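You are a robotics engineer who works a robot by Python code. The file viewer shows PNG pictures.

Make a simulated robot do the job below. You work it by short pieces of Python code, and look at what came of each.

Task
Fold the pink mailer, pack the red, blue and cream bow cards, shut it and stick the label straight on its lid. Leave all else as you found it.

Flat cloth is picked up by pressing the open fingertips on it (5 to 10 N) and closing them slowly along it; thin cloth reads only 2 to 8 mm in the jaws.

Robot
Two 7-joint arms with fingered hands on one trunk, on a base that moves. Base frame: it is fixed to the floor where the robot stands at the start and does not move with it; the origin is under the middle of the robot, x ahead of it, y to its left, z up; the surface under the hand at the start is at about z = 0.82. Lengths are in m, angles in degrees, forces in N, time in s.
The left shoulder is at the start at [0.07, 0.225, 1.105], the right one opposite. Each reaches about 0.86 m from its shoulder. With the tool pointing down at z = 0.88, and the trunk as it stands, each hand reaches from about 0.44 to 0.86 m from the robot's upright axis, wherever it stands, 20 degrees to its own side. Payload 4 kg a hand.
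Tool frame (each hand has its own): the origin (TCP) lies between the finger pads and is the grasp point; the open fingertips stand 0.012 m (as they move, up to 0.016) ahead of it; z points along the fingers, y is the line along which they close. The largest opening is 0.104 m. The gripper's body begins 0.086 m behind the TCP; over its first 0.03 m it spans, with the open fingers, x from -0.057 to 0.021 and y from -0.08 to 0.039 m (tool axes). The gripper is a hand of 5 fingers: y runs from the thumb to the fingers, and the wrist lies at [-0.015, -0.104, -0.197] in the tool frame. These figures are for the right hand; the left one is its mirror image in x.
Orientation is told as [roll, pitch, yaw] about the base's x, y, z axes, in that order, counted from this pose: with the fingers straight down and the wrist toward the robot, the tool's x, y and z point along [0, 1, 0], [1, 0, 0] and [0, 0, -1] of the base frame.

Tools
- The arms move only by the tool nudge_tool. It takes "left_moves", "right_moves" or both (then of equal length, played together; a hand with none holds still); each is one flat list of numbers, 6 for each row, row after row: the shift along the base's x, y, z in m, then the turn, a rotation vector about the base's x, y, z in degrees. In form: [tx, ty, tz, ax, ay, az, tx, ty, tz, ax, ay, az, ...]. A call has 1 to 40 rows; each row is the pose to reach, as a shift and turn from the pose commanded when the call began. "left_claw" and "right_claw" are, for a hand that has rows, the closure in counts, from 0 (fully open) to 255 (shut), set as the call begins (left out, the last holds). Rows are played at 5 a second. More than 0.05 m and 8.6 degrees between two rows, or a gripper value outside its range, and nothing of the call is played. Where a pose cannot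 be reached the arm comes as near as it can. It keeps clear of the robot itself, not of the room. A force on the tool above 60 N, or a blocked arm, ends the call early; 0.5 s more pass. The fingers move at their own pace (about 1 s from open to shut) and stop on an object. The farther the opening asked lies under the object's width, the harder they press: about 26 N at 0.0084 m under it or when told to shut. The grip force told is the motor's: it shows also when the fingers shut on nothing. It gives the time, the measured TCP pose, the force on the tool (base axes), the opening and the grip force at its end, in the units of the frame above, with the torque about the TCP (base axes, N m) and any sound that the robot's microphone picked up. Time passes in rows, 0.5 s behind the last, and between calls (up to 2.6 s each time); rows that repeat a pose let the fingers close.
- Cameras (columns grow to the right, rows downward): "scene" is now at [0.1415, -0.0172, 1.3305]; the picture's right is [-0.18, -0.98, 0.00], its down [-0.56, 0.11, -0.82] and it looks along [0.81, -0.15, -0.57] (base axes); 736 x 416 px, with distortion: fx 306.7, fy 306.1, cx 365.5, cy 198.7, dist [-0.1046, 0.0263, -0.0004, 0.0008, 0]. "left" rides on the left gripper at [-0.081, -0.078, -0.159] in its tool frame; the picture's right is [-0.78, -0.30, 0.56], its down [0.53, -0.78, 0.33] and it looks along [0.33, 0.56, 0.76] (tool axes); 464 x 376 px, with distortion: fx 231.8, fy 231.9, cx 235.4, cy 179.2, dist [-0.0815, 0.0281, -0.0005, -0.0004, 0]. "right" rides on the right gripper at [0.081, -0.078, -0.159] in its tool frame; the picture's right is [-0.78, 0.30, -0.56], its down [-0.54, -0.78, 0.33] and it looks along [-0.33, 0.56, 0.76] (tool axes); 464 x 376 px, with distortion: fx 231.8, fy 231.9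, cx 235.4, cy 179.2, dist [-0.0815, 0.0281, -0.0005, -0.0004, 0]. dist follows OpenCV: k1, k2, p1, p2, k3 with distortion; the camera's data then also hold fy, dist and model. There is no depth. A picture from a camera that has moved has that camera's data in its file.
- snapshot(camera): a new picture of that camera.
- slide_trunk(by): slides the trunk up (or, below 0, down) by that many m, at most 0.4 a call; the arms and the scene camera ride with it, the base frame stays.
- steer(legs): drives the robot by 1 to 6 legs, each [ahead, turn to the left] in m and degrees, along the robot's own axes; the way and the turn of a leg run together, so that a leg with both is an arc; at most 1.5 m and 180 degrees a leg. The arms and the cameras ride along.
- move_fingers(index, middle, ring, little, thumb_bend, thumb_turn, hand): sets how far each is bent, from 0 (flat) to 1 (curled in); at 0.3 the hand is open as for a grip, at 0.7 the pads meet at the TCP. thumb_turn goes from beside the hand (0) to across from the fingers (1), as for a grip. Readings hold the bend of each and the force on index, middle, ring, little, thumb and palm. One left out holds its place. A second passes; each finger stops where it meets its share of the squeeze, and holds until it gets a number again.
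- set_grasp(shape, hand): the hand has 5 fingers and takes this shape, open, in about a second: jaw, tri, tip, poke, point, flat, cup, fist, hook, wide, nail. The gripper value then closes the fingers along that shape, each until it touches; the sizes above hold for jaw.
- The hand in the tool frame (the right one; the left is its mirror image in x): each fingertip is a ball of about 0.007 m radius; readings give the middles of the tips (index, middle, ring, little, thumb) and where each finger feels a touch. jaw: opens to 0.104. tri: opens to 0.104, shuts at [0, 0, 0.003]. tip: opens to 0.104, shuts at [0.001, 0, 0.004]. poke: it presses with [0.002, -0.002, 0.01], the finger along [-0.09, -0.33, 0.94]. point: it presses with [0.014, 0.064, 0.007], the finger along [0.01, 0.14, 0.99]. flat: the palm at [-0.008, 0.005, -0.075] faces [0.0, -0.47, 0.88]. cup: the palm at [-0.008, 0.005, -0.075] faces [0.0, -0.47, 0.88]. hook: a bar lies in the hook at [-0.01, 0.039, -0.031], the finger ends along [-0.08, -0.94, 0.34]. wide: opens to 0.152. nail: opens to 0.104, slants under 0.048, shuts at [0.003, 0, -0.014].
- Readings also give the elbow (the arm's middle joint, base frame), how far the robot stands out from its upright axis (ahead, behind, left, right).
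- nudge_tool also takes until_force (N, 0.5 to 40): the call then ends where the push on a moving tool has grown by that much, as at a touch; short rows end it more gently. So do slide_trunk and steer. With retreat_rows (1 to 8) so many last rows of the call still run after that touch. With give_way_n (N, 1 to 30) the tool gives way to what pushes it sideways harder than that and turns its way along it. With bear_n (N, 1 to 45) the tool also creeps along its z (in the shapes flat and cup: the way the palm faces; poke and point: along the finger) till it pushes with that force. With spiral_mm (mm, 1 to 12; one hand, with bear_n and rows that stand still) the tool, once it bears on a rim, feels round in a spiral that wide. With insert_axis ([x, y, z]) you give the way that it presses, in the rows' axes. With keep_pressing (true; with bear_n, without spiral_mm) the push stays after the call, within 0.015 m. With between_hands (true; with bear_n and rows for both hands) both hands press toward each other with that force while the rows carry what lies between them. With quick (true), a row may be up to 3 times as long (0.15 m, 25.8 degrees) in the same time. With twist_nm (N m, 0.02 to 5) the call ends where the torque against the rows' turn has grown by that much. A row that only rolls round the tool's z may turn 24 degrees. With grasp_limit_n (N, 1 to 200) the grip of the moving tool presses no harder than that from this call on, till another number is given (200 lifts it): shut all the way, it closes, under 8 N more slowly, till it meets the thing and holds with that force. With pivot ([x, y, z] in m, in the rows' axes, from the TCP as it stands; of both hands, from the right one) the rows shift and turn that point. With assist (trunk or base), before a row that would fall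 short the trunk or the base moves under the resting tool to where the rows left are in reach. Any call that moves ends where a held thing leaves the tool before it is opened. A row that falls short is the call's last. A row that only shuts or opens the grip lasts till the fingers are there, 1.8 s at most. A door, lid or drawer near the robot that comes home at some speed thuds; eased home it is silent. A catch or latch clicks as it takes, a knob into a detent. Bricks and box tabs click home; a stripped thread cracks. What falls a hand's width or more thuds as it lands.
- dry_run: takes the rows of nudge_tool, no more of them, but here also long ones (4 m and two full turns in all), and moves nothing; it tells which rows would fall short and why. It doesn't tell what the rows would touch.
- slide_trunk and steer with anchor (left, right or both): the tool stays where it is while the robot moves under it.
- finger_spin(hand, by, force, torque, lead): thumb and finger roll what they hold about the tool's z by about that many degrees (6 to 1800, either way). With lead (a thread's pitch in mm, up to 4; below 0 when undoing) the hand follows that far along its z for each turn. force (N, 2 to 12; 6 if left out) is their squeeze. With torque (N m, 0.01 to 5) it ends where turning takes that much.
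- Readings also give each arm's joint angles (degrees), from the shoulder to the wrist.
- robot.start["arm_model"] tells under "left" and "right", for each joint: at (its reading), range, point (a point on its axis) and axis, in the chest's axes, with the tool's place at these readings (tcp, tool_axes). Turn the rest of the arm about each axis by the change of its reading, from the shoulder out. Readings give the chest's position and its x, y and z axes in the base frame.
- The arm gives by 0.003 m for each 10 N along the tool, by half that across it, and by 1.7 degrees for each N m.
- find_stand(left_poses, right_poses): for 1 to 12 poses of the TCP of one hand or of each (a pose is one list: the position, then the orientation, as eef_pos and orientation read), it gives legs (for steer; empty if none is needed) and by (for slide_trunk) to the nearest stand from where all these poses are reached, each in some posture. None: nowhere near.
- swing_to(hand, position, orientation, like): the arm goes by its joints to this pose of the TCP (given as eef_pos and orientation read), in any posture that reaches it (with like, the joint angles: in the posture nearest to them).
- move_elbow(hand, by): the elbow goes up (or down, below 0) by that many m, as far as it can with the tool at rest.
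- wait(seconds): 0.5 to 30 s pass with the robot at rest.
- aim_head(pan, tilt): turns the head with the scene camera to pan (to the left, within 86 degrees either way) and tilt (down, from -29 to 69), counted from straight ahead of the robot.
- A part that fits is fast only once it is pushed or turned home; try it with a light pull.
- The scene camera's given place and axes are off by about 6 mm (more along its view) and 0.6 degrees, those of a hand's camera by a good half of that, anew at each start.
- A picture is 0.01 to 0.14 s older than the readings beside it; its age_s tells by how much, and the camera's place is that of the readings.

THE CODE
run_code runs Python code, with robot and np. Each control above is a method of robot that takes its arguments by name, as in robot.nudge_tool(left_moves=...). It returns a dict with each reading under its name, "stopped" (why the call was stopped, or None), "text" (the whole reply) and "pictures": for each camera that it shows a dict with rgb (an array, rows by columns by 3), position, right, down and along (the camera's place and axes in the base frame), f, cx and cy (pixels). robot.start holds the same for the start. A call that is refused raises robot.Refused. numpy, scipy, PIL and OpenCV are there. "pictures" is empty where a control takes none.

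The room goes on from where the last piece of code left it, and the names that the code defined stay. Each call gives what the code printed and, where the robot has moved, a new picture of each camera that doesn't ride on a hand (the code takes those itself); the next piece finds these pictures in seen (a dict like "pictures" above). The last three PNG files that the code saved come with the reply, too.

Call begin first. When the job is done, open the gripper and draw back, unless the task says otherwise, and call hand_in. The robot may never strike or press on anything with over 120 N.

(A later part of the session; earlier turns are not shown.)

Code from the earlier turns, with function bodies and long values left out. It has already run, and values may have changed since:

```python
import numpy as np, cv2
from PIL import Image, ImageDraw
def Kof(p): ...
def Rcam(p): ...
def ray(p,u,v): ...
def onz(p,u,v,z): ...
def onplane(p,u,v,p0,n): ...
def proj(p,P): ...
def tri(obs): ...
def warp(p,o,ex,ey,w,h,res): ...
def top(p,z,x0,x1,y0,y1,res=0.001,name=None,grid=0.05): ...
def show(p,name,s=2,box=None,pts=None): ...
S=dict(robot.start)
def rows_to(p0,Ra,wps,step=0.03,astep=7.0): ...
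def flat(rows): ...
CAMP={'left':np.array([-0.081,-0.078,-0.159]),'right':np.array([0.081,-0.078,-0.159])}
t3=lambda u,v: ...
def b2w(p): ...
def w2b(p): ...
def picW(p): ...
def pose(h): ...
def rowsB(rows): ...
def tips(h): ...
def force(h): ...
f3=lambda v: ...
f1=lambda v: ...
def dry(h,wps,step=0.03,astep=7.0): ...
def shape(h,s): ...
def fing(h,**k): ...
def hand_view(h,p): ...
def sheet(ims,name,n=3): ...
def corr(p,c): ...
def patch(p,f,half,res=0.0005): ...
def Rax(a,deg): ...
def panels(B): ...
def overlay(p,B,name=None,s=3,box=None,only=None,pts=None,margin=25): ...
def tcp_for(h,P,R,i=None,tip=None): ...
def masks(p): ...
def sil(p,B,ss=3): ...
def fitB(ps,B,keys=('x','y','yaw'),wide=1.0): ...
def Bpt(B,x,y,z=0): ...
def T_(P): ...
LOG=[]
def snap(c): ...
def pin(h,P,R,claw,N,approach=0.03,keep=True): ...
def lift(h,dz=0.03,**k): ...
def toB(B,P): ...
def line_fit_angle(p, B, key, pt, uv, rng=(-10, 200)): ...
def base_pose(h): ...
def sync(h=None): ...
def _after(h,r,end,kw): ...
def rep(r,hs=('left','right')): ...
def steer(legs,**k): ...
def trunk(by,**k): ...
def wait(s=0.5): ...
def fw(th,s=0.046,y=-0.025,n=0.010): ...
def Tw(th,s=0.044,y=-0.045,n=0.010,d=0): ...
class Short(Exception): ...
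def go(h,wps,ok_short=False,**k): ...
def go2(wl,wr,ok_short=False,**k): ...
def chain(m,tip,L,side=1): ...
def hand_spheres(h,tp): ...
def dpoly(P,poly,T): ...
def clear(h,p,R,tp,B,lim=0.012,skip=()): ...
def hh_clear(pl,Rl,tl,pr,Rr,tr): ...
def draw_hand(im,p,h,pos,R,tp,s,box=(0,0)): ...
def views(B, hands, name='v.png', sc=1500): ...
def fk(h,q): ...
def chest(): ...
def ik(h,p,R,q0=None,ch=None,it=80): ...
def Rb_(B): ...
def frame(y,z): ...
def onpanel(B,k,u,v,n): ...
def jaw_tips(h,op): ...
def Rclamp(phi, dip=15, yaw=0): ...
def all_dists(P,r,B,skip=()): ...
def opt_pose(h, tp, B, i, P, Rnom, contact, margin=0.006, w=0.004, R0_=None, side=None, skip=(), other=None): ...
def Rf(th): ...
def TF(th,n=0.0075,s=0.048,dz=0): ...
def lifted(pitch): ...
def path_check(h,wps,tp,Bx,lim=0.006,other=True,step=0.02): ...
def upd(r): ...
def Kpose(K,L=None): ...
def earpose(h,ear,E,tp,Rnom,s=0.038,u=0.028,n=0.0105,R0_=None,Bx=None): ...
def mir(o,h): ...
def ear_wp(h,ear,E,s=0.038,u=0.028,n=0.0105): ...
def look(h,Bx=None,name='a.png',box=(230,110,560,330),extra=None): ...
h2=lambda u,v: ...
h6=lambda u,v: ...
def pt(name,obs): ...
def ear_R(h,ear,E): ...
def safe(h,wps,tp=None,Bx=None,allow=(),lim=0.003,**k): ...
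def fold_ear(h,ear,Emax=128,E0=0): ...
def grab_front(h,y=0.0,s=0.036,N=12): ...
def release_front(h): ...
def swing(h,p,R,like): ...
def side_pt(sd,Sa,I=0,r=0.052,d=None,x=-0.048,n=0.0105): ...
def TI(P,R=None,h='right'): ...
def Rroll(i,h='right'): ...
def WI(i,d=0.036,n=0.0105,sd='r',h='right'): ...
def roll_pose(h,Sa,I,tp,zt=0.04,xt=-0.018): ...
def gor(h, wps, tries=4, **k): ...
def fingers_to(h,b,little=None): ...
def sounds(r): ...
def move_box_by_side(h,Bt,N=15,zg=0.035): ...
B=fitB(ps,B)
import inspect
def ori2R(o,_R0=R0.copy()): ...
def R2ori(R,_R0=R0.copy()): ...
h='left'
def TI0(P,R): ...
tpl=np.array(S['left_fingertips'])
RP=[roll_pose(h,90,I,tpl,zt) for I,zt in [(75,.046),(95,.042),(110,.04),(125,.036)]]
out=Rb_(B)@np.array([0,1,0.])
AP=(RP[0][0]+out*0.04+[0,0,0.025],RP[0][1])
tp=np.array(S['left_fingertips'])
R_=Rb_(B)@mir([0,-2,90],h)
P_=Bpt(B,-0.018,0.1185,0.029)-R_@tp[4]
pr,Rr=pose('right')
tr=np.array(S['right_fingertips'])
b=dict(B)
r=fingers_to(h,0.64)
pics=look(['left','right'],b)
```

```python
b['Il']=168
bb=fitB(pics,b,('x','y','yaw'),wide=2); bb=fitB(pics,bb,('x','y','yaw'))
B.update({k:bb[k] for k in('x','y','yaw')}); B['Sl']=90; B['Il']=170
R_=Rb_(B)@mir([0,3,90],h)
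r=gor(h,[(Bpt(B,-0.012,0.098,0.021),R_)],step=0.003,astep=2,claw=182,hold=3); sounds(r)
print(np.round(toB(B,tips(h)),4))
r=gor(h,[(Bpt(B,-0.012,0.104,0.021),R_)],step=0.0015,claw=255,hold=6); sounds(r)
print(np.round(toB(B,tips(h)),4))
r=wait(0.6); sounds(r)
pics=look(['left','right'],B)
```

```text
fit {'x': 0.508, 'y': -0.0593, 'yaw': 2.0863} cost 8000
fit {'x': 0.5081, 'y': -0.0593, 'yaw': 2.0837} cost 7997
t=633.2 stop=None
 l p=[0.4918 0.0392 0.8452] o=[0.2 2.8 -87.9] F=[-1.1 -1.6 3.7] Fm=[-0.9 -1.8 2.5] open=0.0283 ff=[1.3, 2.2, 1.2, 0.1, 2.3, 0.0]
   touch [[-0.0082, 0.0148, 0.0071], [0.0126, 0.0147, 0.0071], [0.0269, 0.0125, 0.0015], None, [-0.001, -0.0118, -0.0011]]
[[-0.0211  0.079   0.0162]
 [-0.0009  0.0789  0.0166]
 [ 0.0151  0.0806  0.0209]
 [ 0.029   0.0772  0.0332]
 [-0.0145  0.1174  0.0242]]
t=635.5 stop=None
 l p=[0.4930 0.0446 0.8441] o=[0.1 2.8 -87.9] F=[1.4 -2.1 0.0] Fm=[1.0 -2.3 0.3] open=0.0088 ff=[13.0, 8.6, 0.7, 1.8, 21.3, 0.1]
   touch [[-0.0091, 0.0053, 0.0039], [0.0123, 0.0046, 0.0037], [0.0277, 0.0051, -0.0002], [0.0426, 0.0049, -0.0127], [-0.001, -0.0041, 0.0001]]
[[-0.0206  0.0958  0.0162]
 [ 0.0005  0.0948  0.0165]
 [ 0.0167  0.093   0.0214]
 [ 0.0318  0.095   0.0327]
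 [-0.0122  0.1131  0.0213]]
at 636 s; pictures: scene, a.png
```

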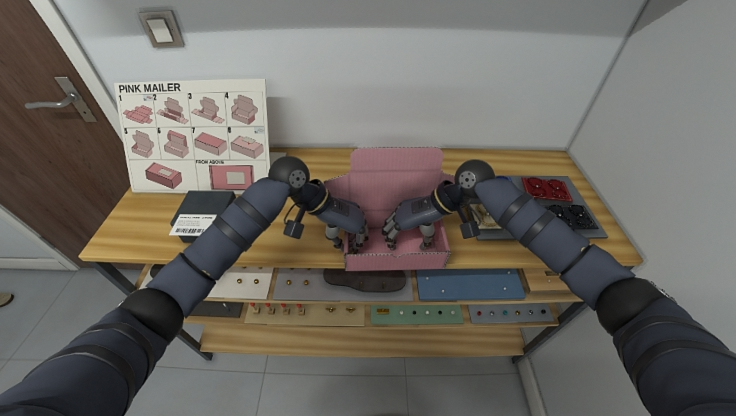

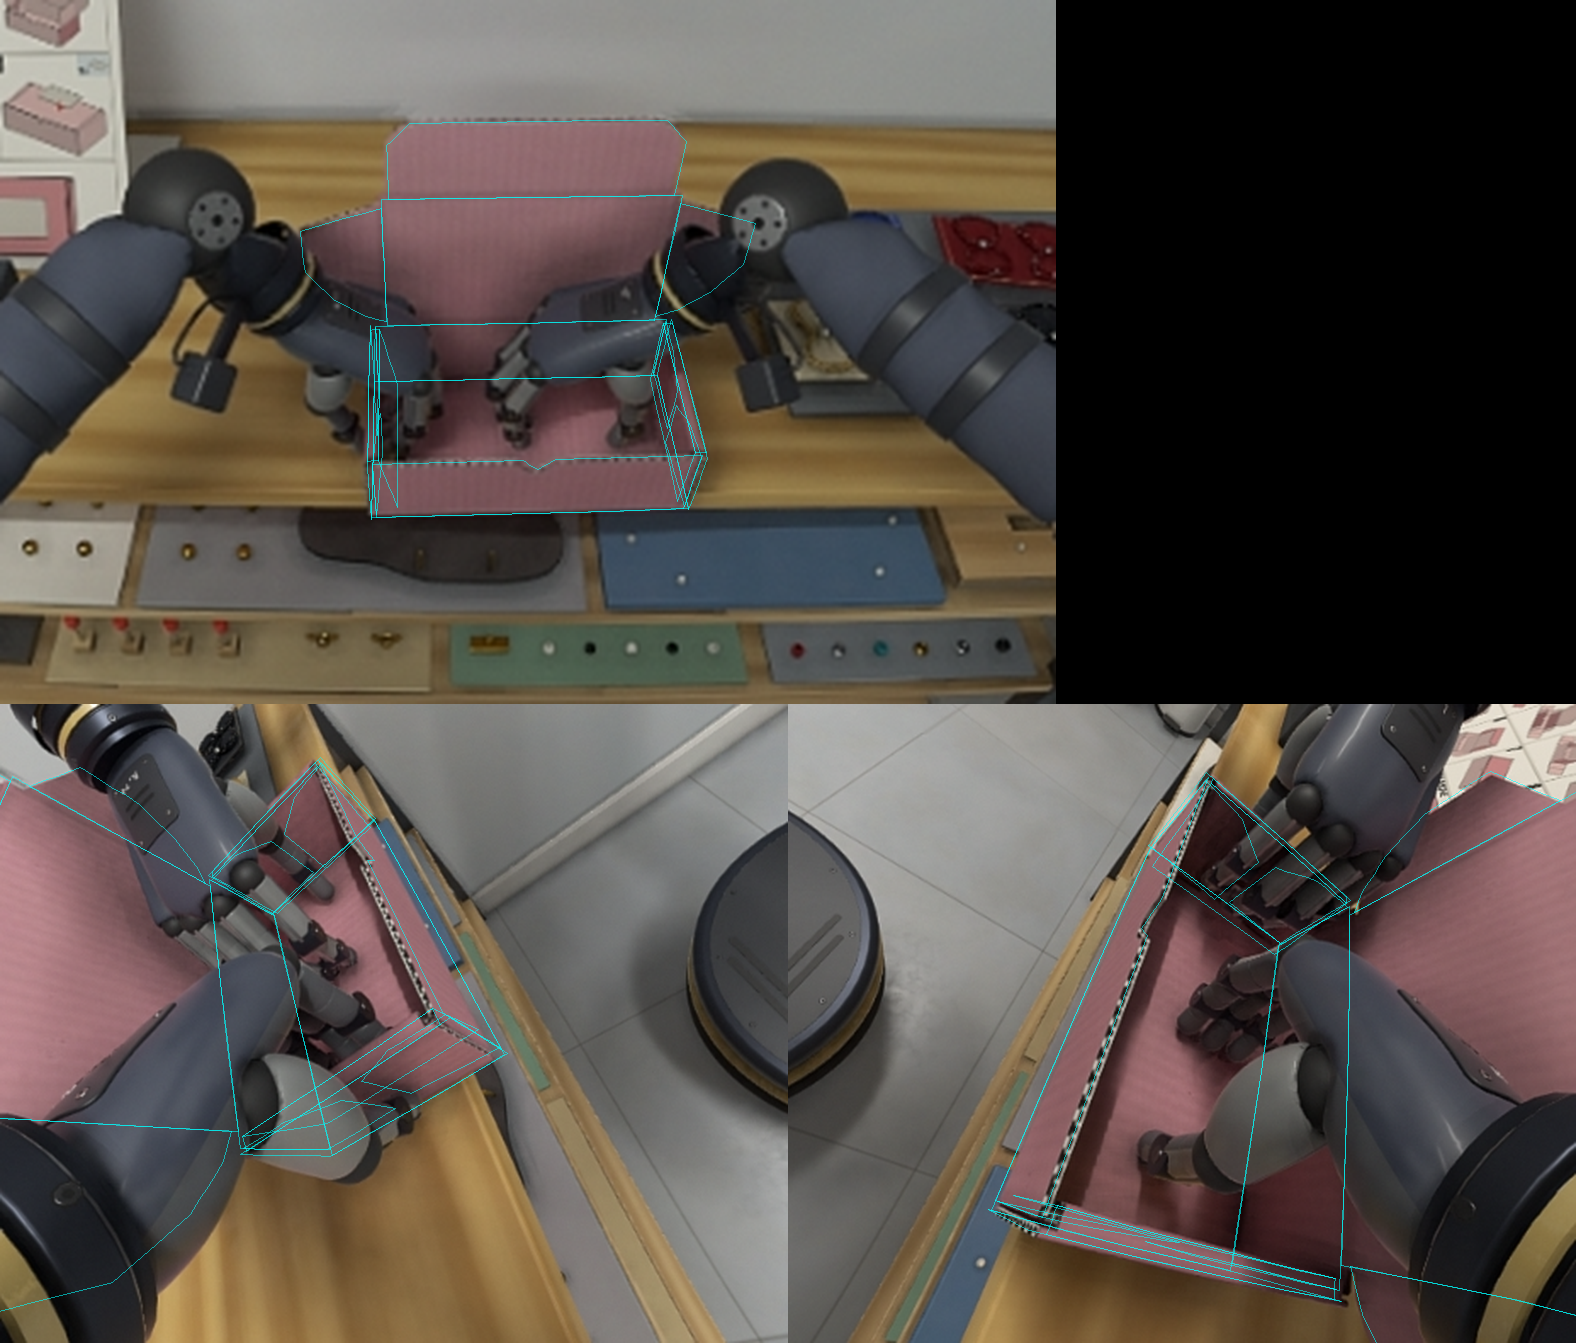

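```python
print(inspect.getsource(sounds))
print([l[-300:] for l in LOG[-3:]] if isinstance(LOG[-1],str) else type(LOG[-1]))
r=go(h,[(Bpt(B,-0.012,0.104,0.021),R_)],hold=3); sounds(r)
r=go(h,[(Bpt(B,-0.012,0.104,0.021),R_)],claw=165,hold=5); sounds(r)
r=wait(0.6); sounds(r)
print(np.round(toB(B,tips(h)),4))
B['Il']=180
pics=look(['left','right'],B)
```

```text
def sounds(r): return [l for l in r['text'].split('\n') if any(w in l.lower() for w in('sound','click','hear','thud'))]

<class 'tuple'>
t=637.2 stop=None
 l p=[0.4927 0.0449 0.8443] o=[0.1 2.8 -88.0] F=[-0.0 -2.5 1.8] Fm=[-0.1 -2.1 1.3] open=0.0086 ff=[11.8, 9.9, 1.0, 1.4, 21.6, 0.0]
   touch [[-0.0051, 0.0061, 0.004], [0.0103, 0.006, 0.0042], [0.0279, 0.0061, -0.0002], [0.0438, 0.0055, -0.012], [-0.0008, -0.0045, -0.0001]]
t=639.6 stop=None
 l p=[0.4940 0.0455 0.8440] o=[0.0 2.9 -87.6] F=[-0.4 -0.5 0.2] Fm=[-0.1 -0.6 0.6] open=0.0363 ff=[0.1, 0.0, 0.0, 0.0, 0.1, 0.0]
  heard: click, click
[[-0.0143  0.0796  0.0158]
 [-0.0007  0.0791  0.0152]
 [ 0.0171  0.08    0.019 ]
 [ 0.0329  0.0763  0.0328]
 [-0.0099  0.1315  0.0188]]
at 640 s; pictures: scene, a.png
```

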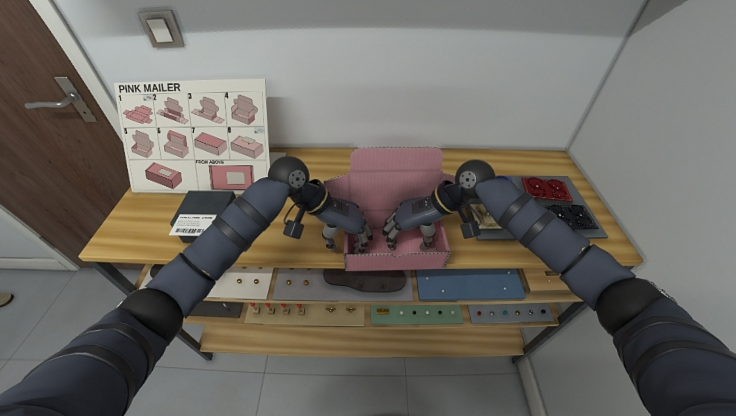

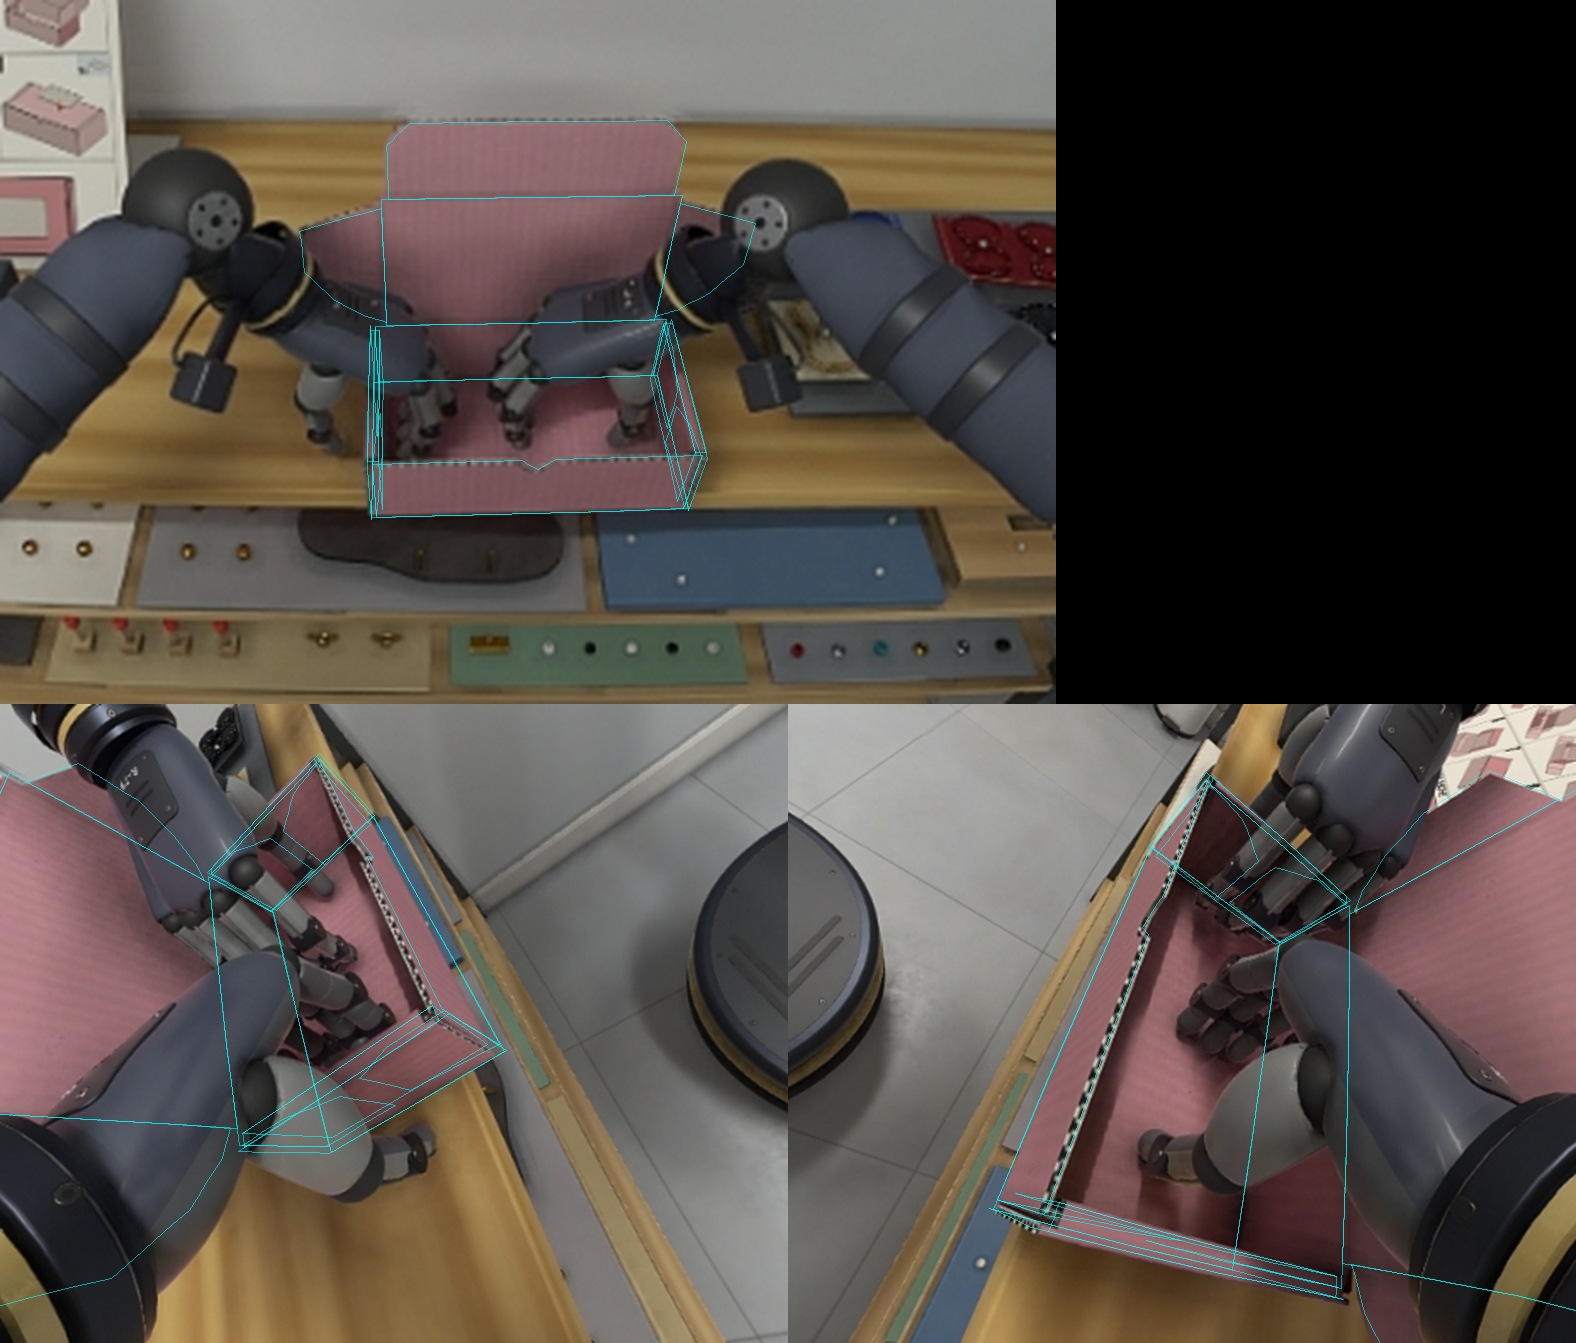

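```python
lift('left',0.075)
sync('right'); lift('right',0.085)
pics=look(['left','right'],B)
bb=fitB(pics,B,('x','y','yaw','F','K','L','Sl','Sr'))
ims=[Image.fromarray(p['rgb']).resize((928,752),Image.LANCZOS) for p in pics[1:]]
o=Image.new('RGB',(1856,752)); o.paste(ims[0],(0,0)); o.paste(ims[1],(928,0)); o.save('b.png')
```

```text
t=642.2 stop=stopped in row 3 (right hand): the held thing left the tool; the commanded pose is now the measured one
 r p=[0.5092 -0.0966 0.8519] o=[0.0 0.2 86.9] F=[0.3 -0.4 -0.2] open=0.0503 ff=[0.0, 0.0, 0.0, 0.0, 0.1, 0.1]
fit {'x': 0.5089, 'y': -0.0599, 'yaw': 1.6422, 'F': 94.2877, 'K': 87.2883, 'L': 0.5415, 'Sl': 89.7418, 'Sr': 89.946} cost 6900
at 642 s; pictures: scene, a.png, b.png
```

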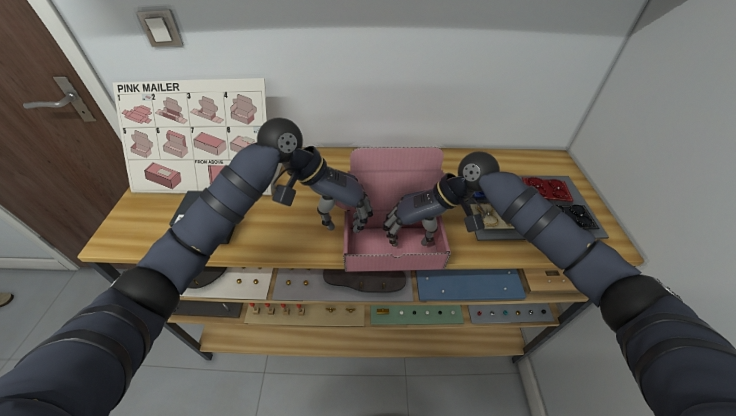

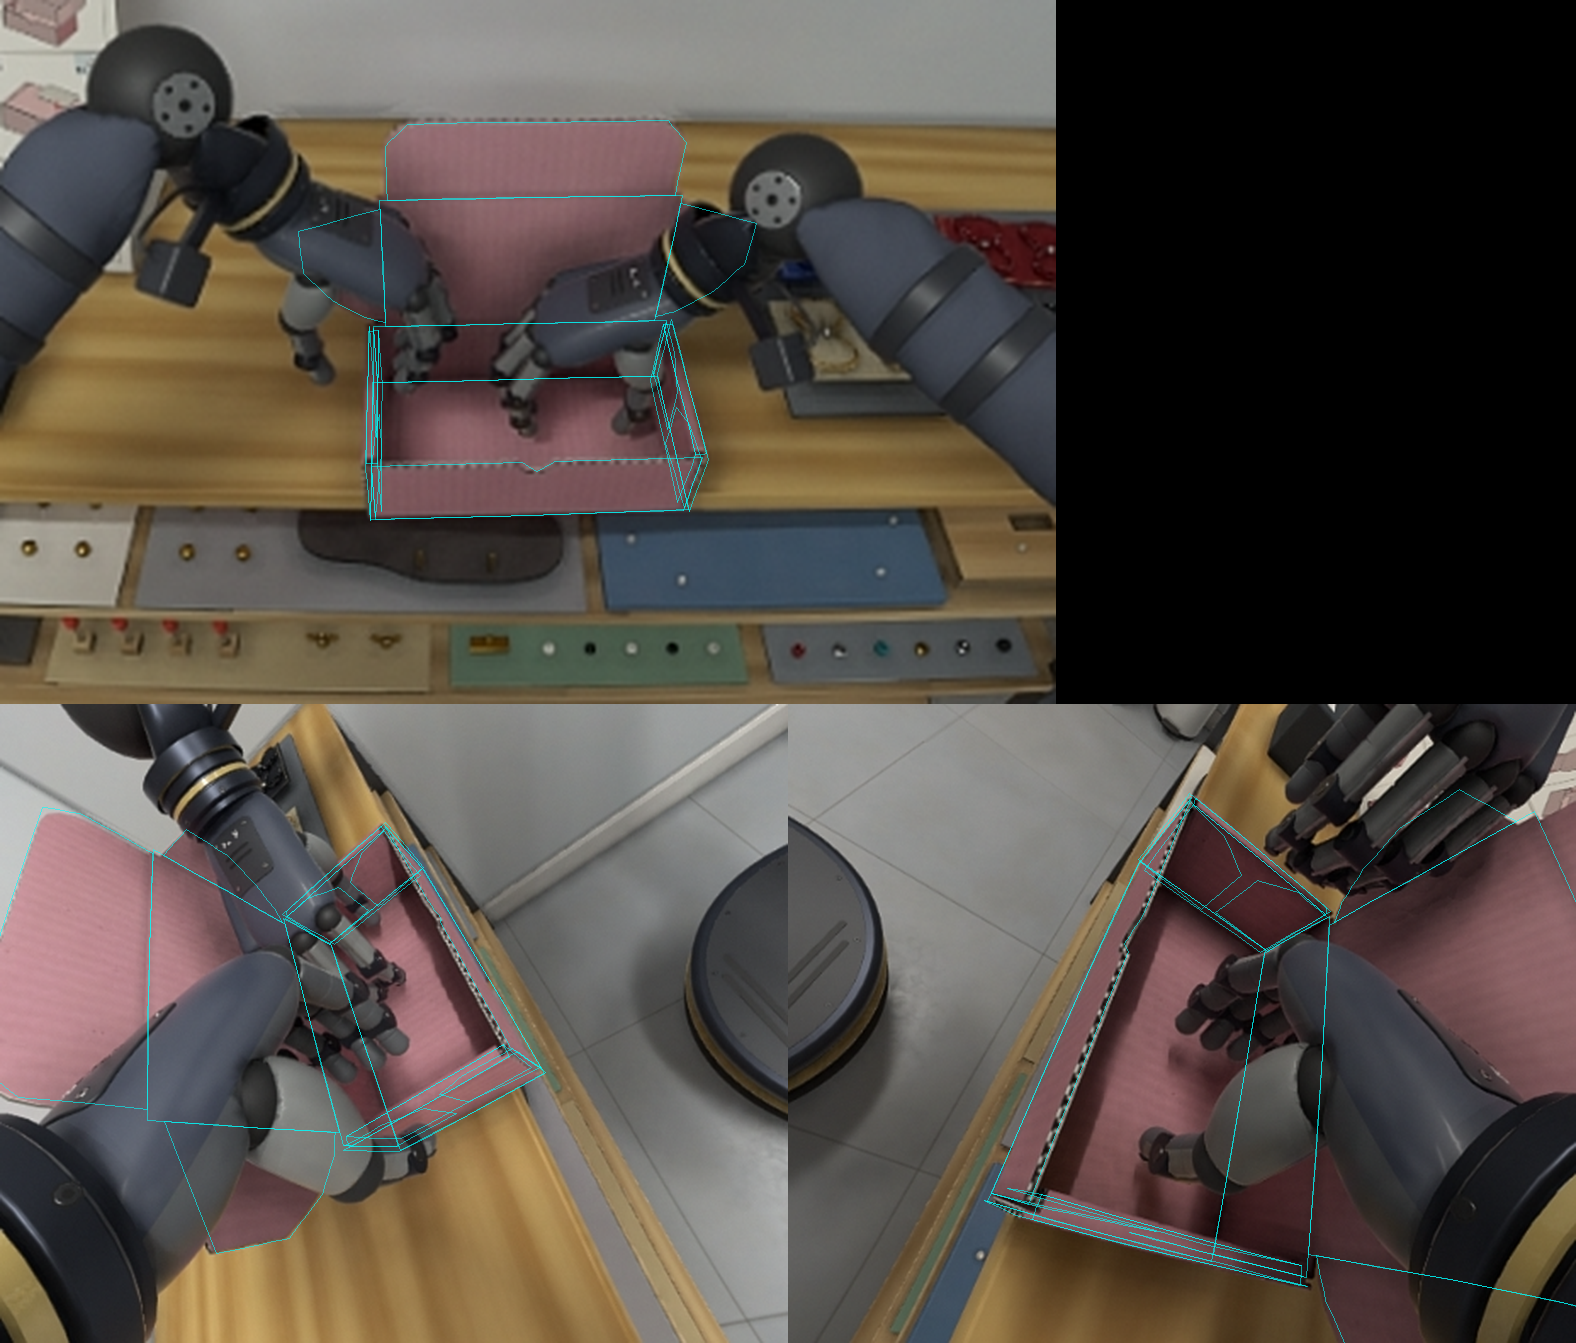

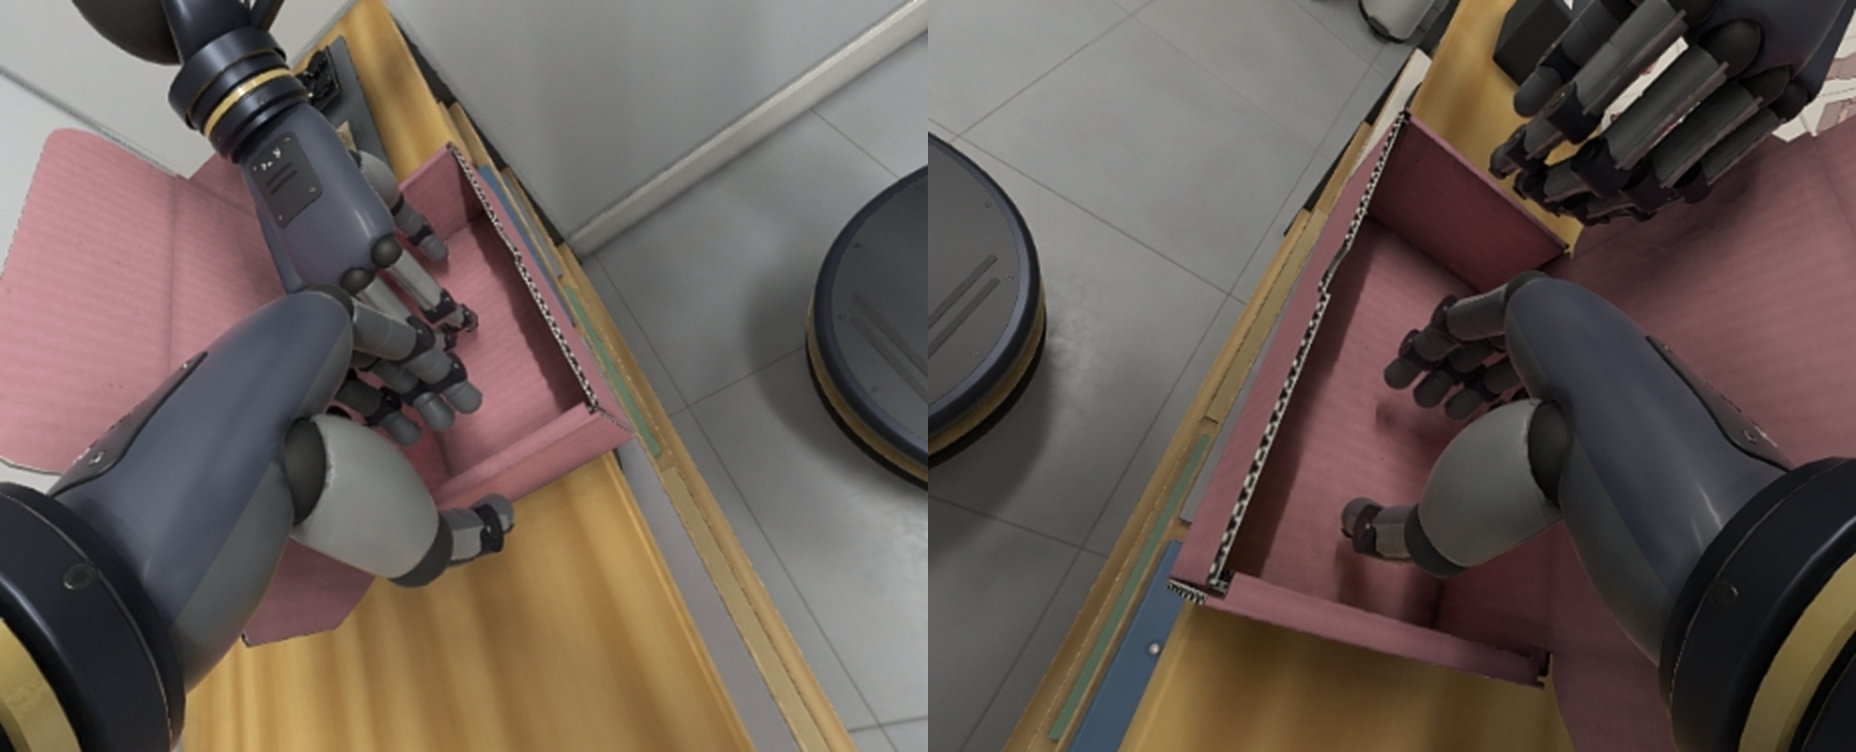

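```python
B.update({k:bb[k] for k in('x','y','yaw','F','K')})
sync('right'); p_,R_=base_pose('right')
go('right',[(np.r_[p_[:2],0.93],R_)],step=0.015,quiet=True)
safe('right',[(np.array([0.50,-0.22,0.98]),mir([0,0,70],'right')),(np.array([0.50,-0.32,1.0]),mir([0,0,30],'right'))],quiet=True)
move_box_by_side('left',dict(x=0.56,y=-0.055,yaw=0))
pics=look(['left','right'],B)
bb=fitB(pics,B,('x','y','yaw'),wide=2);bb=fitB(pics,bb,('x','y','yaw','F','K','L'))
B.update(bb)
```

```text
t=653.5 stop=None
 l p=[0.5486 0.0493 0.8589] o=[-0.6 -0.1 -95.6] F=[-0.2 -0.9 0.2] open=0.0006 ff=[10.0, 2.7, 3.0, 0.1, 15.7, 0.0]
   touch [[-0.0062, 0.0041, 0.0051], [0.01, 0.0022, 0.0041], [0.0276, -0.0007, 0.0007], None, [0.0006, -0.0063, 0.0036]]
fit {'x': 0.5681, 'y': -0.0511, 'yaw': 3.301} cost 4210
fit {'x': 0.5686, 'y': -0.051, 'yaw': 3.4647, 'F': 96.7428, 'K': 87.907, 'L': 0.7053} cost 4114
at 657 s; pictures: scene, a.png
```

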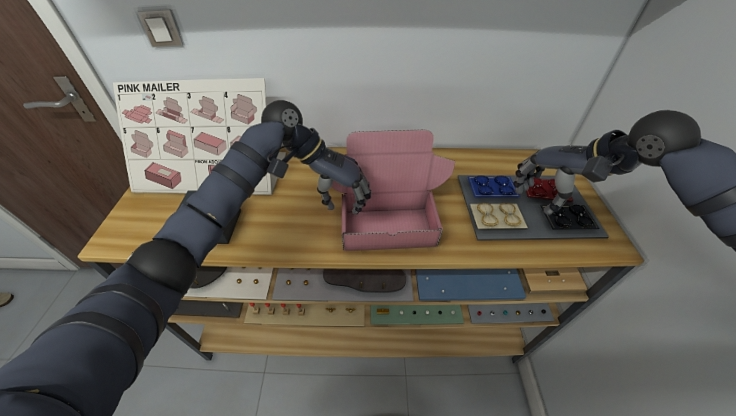

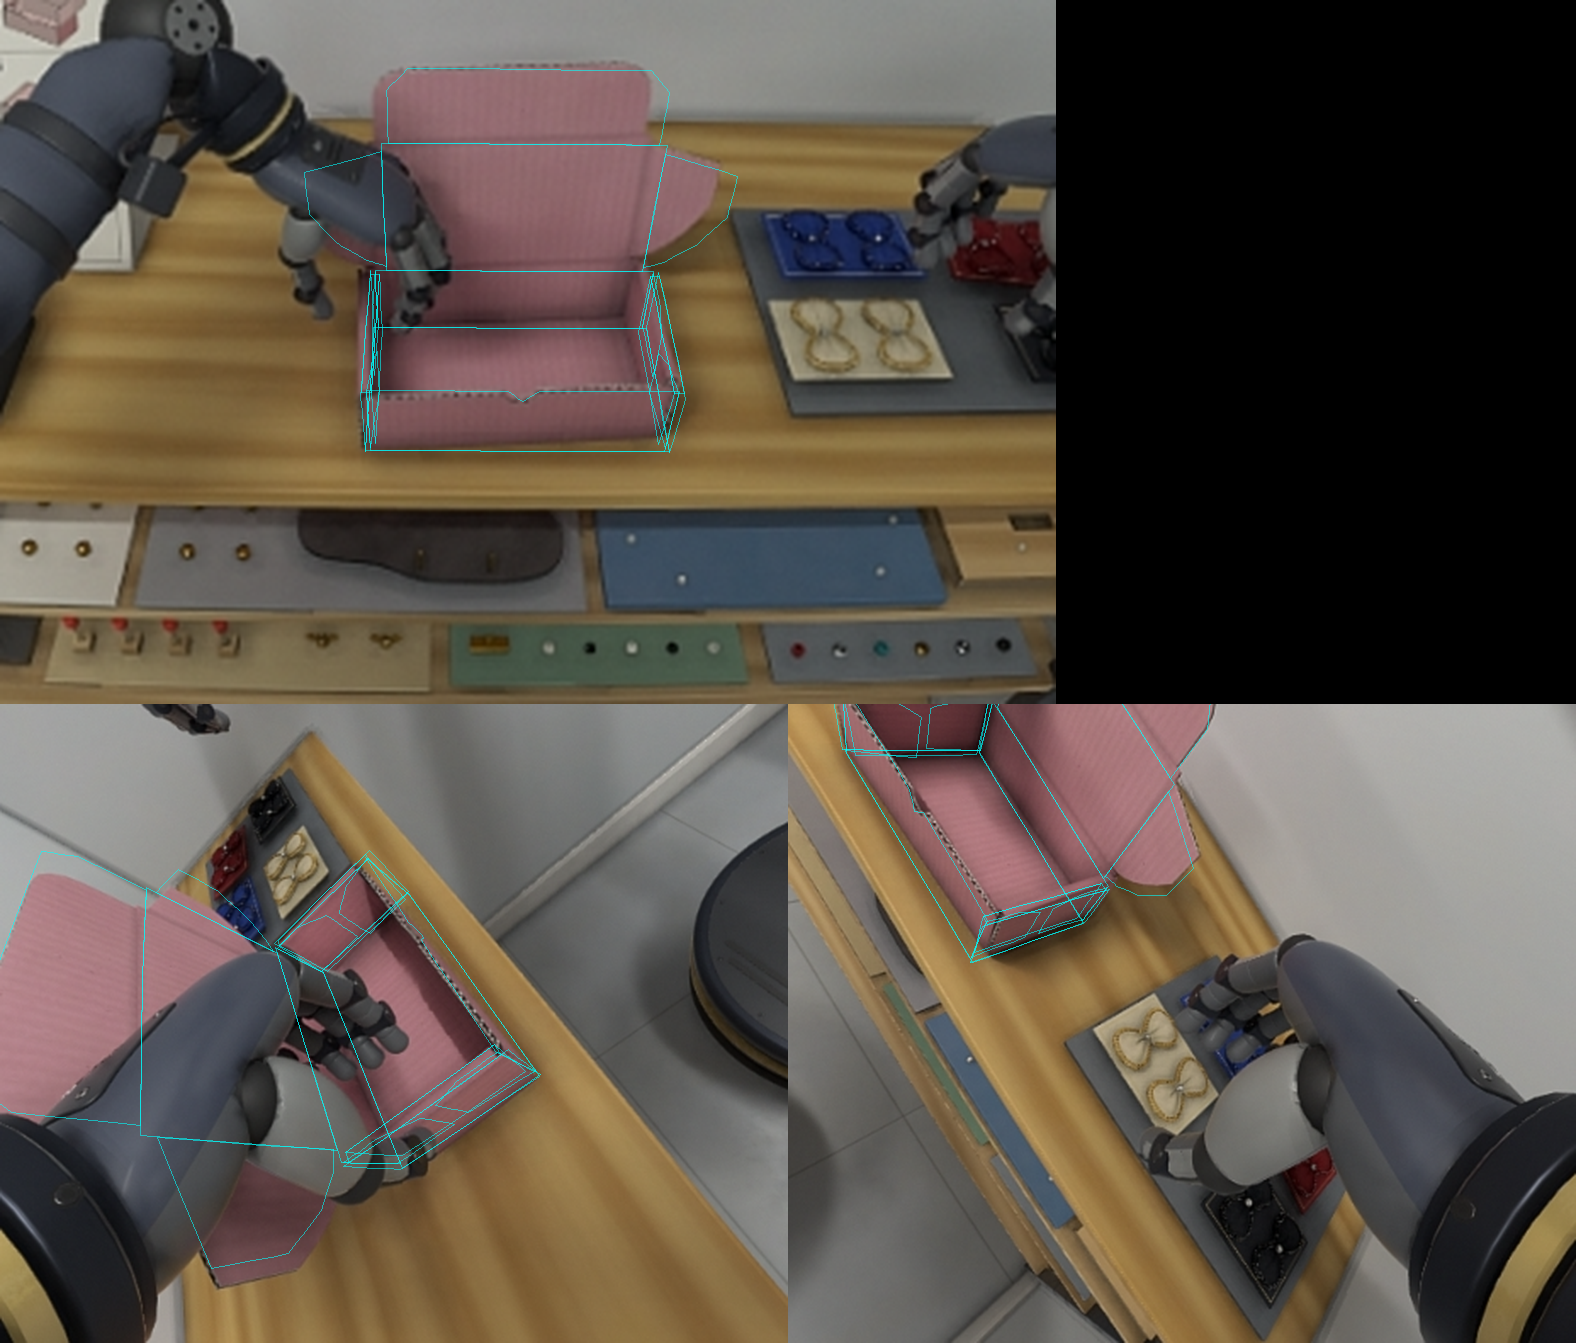

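```python
safe('left',[(np.array([0.53,0.09,0.97]),mir([0,0,90],'left')),(np.array([0.45,0.20,1.0]),mir([0,-10,40],'left'))],quiet=True)
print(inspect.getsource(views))
print({k:S[k] for k in S if 'finger' not in k and 'touch' not in k and k not in('text','pictures')})
```

```text
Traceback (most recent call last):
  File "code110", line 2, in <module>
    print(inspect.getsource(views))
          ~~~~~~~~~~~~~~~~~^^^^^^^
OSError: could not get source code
at 660 s; pictures: scene
```

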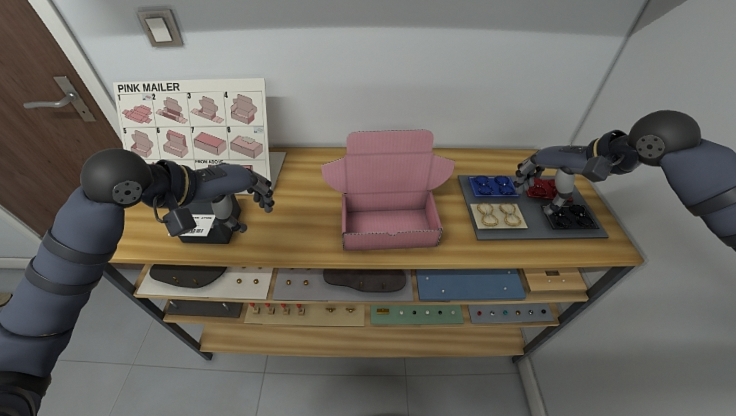

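```python
print({k:S[k] for k in S if k.startswith('robot') or 'stand' in k or 'chest' in k})
h='right'; V={}
# low view from the front: camera about 6 cm over the mat
def tcp_for_cam(c,R,h='right'): return np.array(c)-R@CAMP[h]
R_=ori2R([0,-38,-15]); 
for nm,c in (('low1',[0.40,-0.30,0.875]),):
    P_=tcp_for_cam(c,R_); print(P_,clear(h,P_,R_,np.array(S['right_fingertips']),B,0.03))
    print(ik(h,P_,R_)[1])
R_=ori2R([0,0,0])
for c in ([0.50,-0.33,1.04],[0.56,-0.36,1.04]):
    P_=tcp_for_cam(c,R_); print(P_,clear(h,P_,R_,np.array(S['right_fingertips']),B,0.03),ik(h,P_,R_)[1])
```

```text
{'robot x, y, heading': [0.0503, 0.0542, -10.2], 'stands out': [0.602, 0.27, 0.535, 0.602], 'chest position': [0.0523, 0.0538, 1.1968], 'chest axes': [[0.9846, -0.1748, -0.0003], [0.1748, 0.9846, 0.0002], [0.0003, -0.0002, 1.0]]}
[ 0.53296078 -0.4194841   0.79772789] {'table': ('thumb', -12), 'mat': ('index', -10)}
1.1754604522900758e-16
[ 0.578 -0.411  0.881] {'mat': ('middle_tip', 24)} 1.7506763866713877e-16
[ 0.638 -0.441  0.881] {'mat': ('middle_tip', 24)} 2.1975146939691552e-16
at 660 s; pictures: none, as the robot has not moved
```

```python
R_=ori2R([0,0,0])
for nm,P_ in (('a',[0.52,-0.44,0.90]),('b',[0.60,-0.46,0.895]),('c',[0.68,-0.47,0.895])):
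    safe(h,[(np.array(P_),R_)],quiet=True,hold=1); V[nm]=snap('right')
ims=[Image.fromarray(V[k]['rgb']).resize((928,752),Image.LANCZOS) for k in 'abc']
o=Image.new('RGB',(1856,1504)); 
for i,m in enumerate(ims): o.paste(m,((i%2)*928,(i//2)*752))
o.save('a.png')
```

```text
at 664 s; pictures: scene, a.png
```

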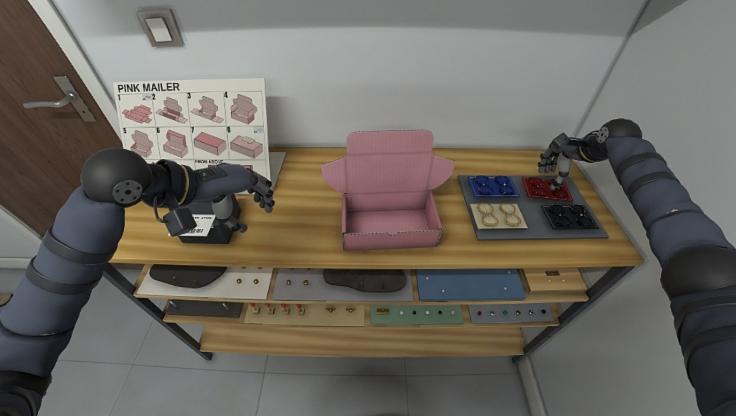

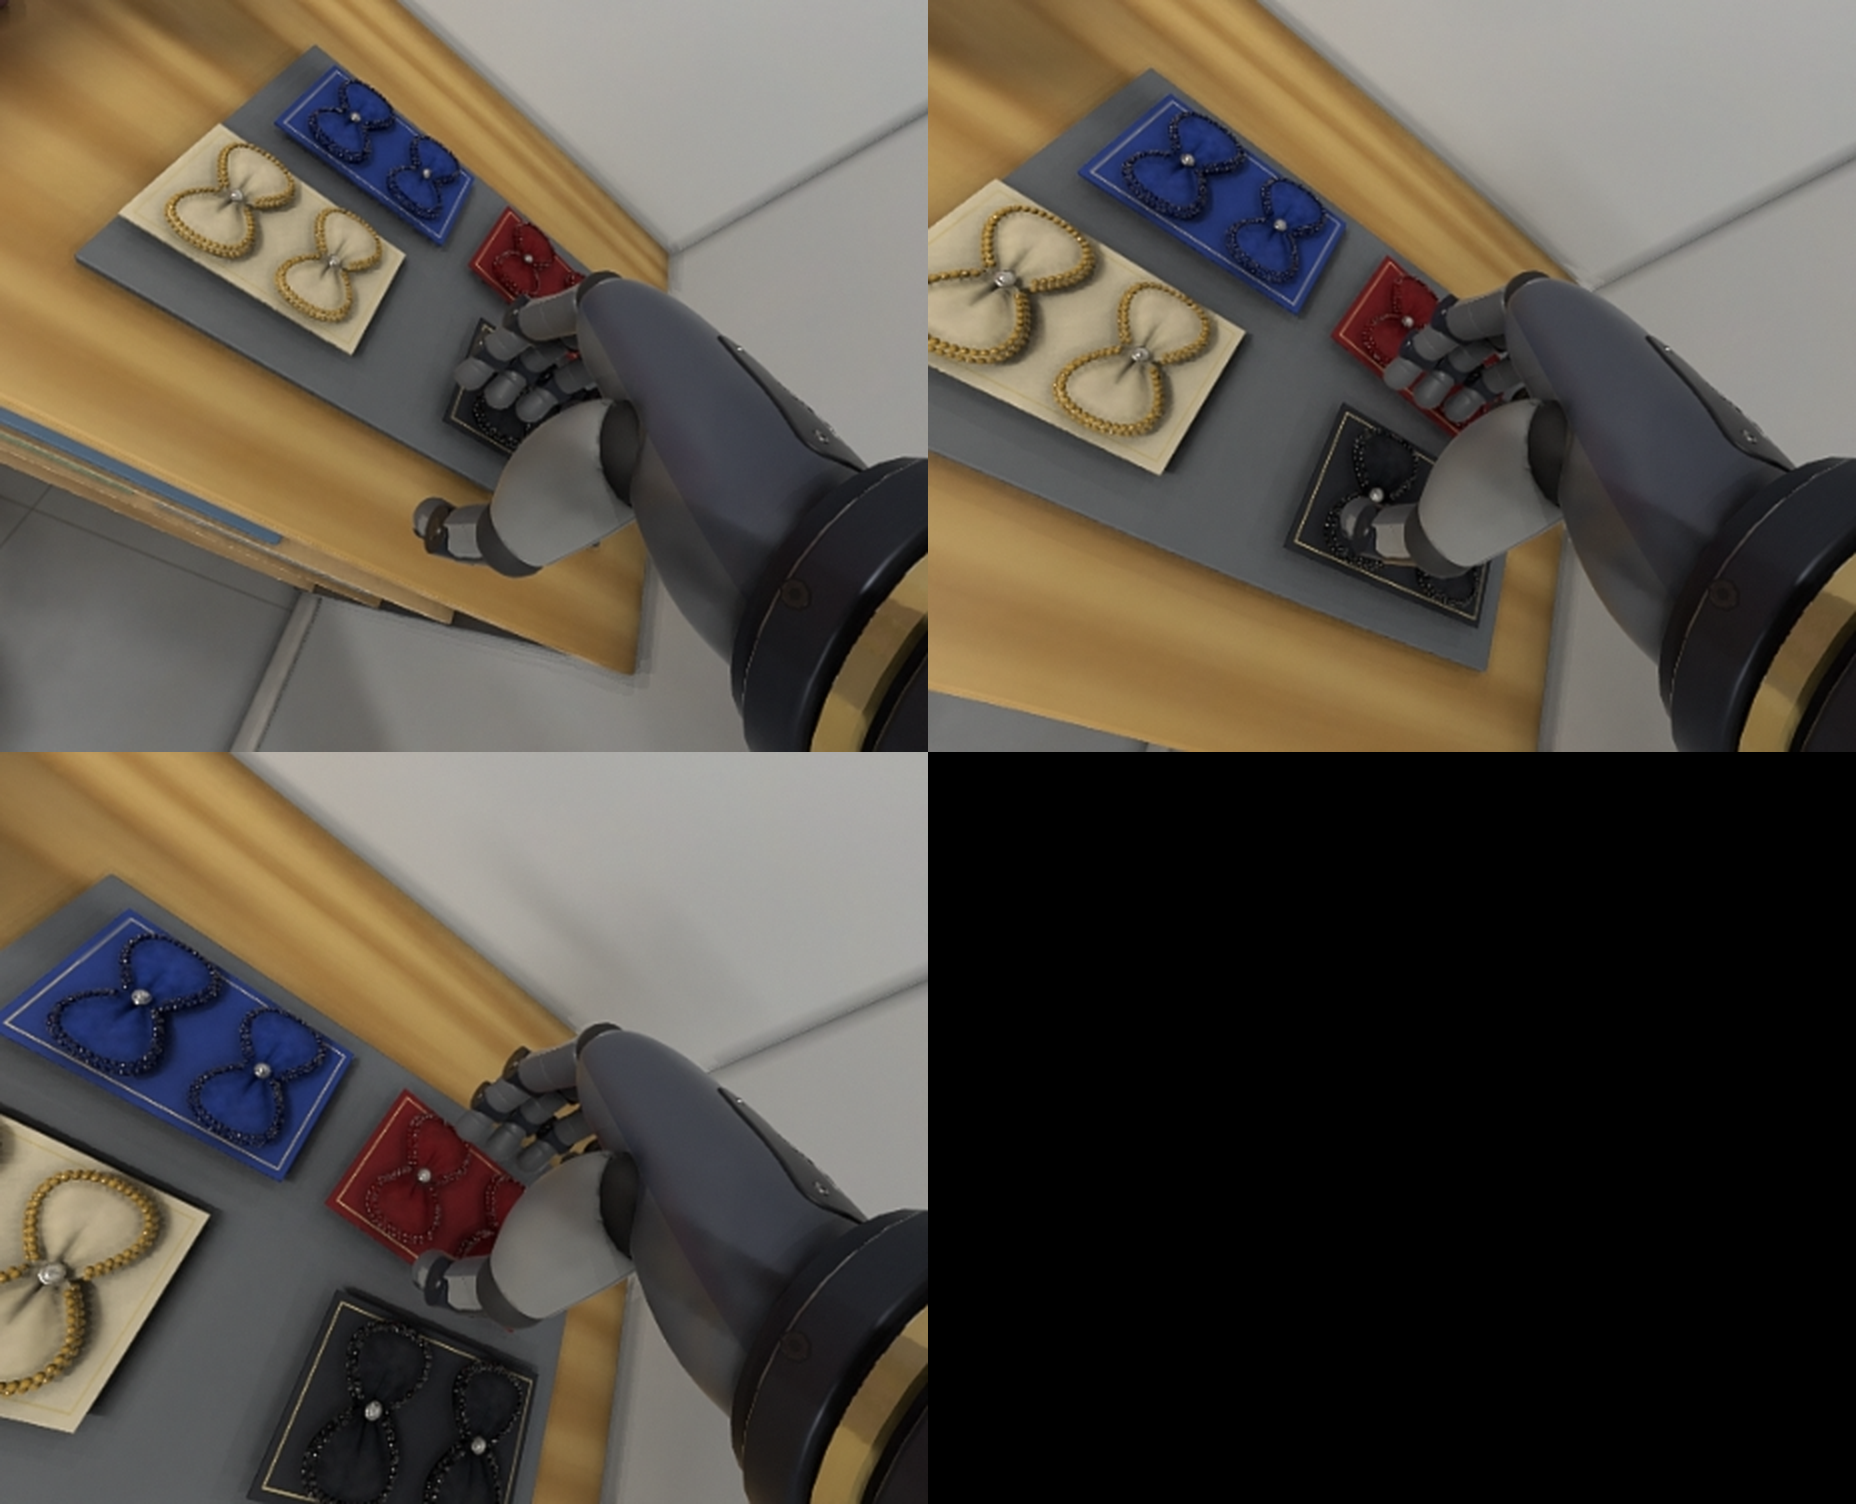

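```python
off={'a':(0,0),'b':(928,0),'c':(0,752)}
def T2(**k):
    X,e=tri([(V[n],(u-off[n][0]+.5)/2-.5,(v-off[n][1]+.5)/2-.5) for n,(u,v) in k.items()]); return np.round(X,4),np.round(e,1)
pts={'cr BL':dict(a=(221,124),b=(999,179)),'cr FR':dict(a=(353,355),b=(1162,475),c=(74,1433)),'cr BR':dict(a=(407,254),b=(1247,333),c=(211,1214)),
'cr k1':dict(a=(237,196),b=(1005,278)),'cr k2':dict(a=(334,261),b=(1141,355),c=(51,1273)),
'bl BL':dict(a=(336,66),b=(1172,94),c=(129,909)),'bl FL':dict(a=(275,122),b=(1078,173)),'bl FR':dict(a=(443,247),b=(1299,315),c=(284,1181)),'bl BR':dict(a=(476,175),b=(1348,224),c=(355,1055)),
'bl k1':dict(a=(355,117),b=(1187,159),c=(141,997)),'bl k2':dict(a=(426,173),b=(1280,225),c=(262,1070)),
'rd BL':dict(a=(510,206),b=(1387,255),c=(405,1089)),'rd FL':dict(a=(469,264),b=(1331,337),c=(326,1203)),'rd k1':dict(a=(528,258),b=(1408,322),c=(424,1175)),
'mat BL':dict(a=(315,45),b=(1150,68),c=(110,874))}
for k,v in pts.items(): print(k,*T2(**v))
```

```text
cr BL [ 0.6412 -0.2627  0.8351] [0.5 0.7]
cr FR [ 0.5588 -0.3898  0.8401] [0.7 1.3 1.4]
cr BR [ 0.639  -0.3892  0.84  ] [0.3 0.4 0.8]
cr k1 [ 0.5998 -0.2968  0.8434] [0.6 0.8]
cr k2 [ 0.5983 -0.3554  0.8465] [0.5 1.1 1.3]
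bl BL [ 0.7436 -0.2823  0.8398] [1.  0.9 1.3]
bl FL [ 0.6661 -0.2818  0.8367] [0.3 0.3]
bl FR [ 0.6673 -0.4086  0.8364] [0.5 0.9 0.6]
bl BR [ 0.7438 -0.4061  0.8423] [0.5 0.4 0.3]
bl k1 [ 0.7048 -0.3147  0.8463] [0.8 0.8 0.6]
bl k2 [ 0.706  -0.3728  0.8451] [0.4 0.7 0.4]
rd BL [ 0.7444 -0.4404  0.8404] [0.7 0.7 0.2]
rd FL [ 0.6665 -0.4302  0.8384] [0.1 0.2 0.1]
rd k1 [ 0.7018 -0.4684  0.8463] [0.3 0.5 0.3]
mat BL [ 0.7619 -0.2591  0.8287] [0.9 0.5 0.9]
at 664 s; pictures: none, as the robot has not moved
```

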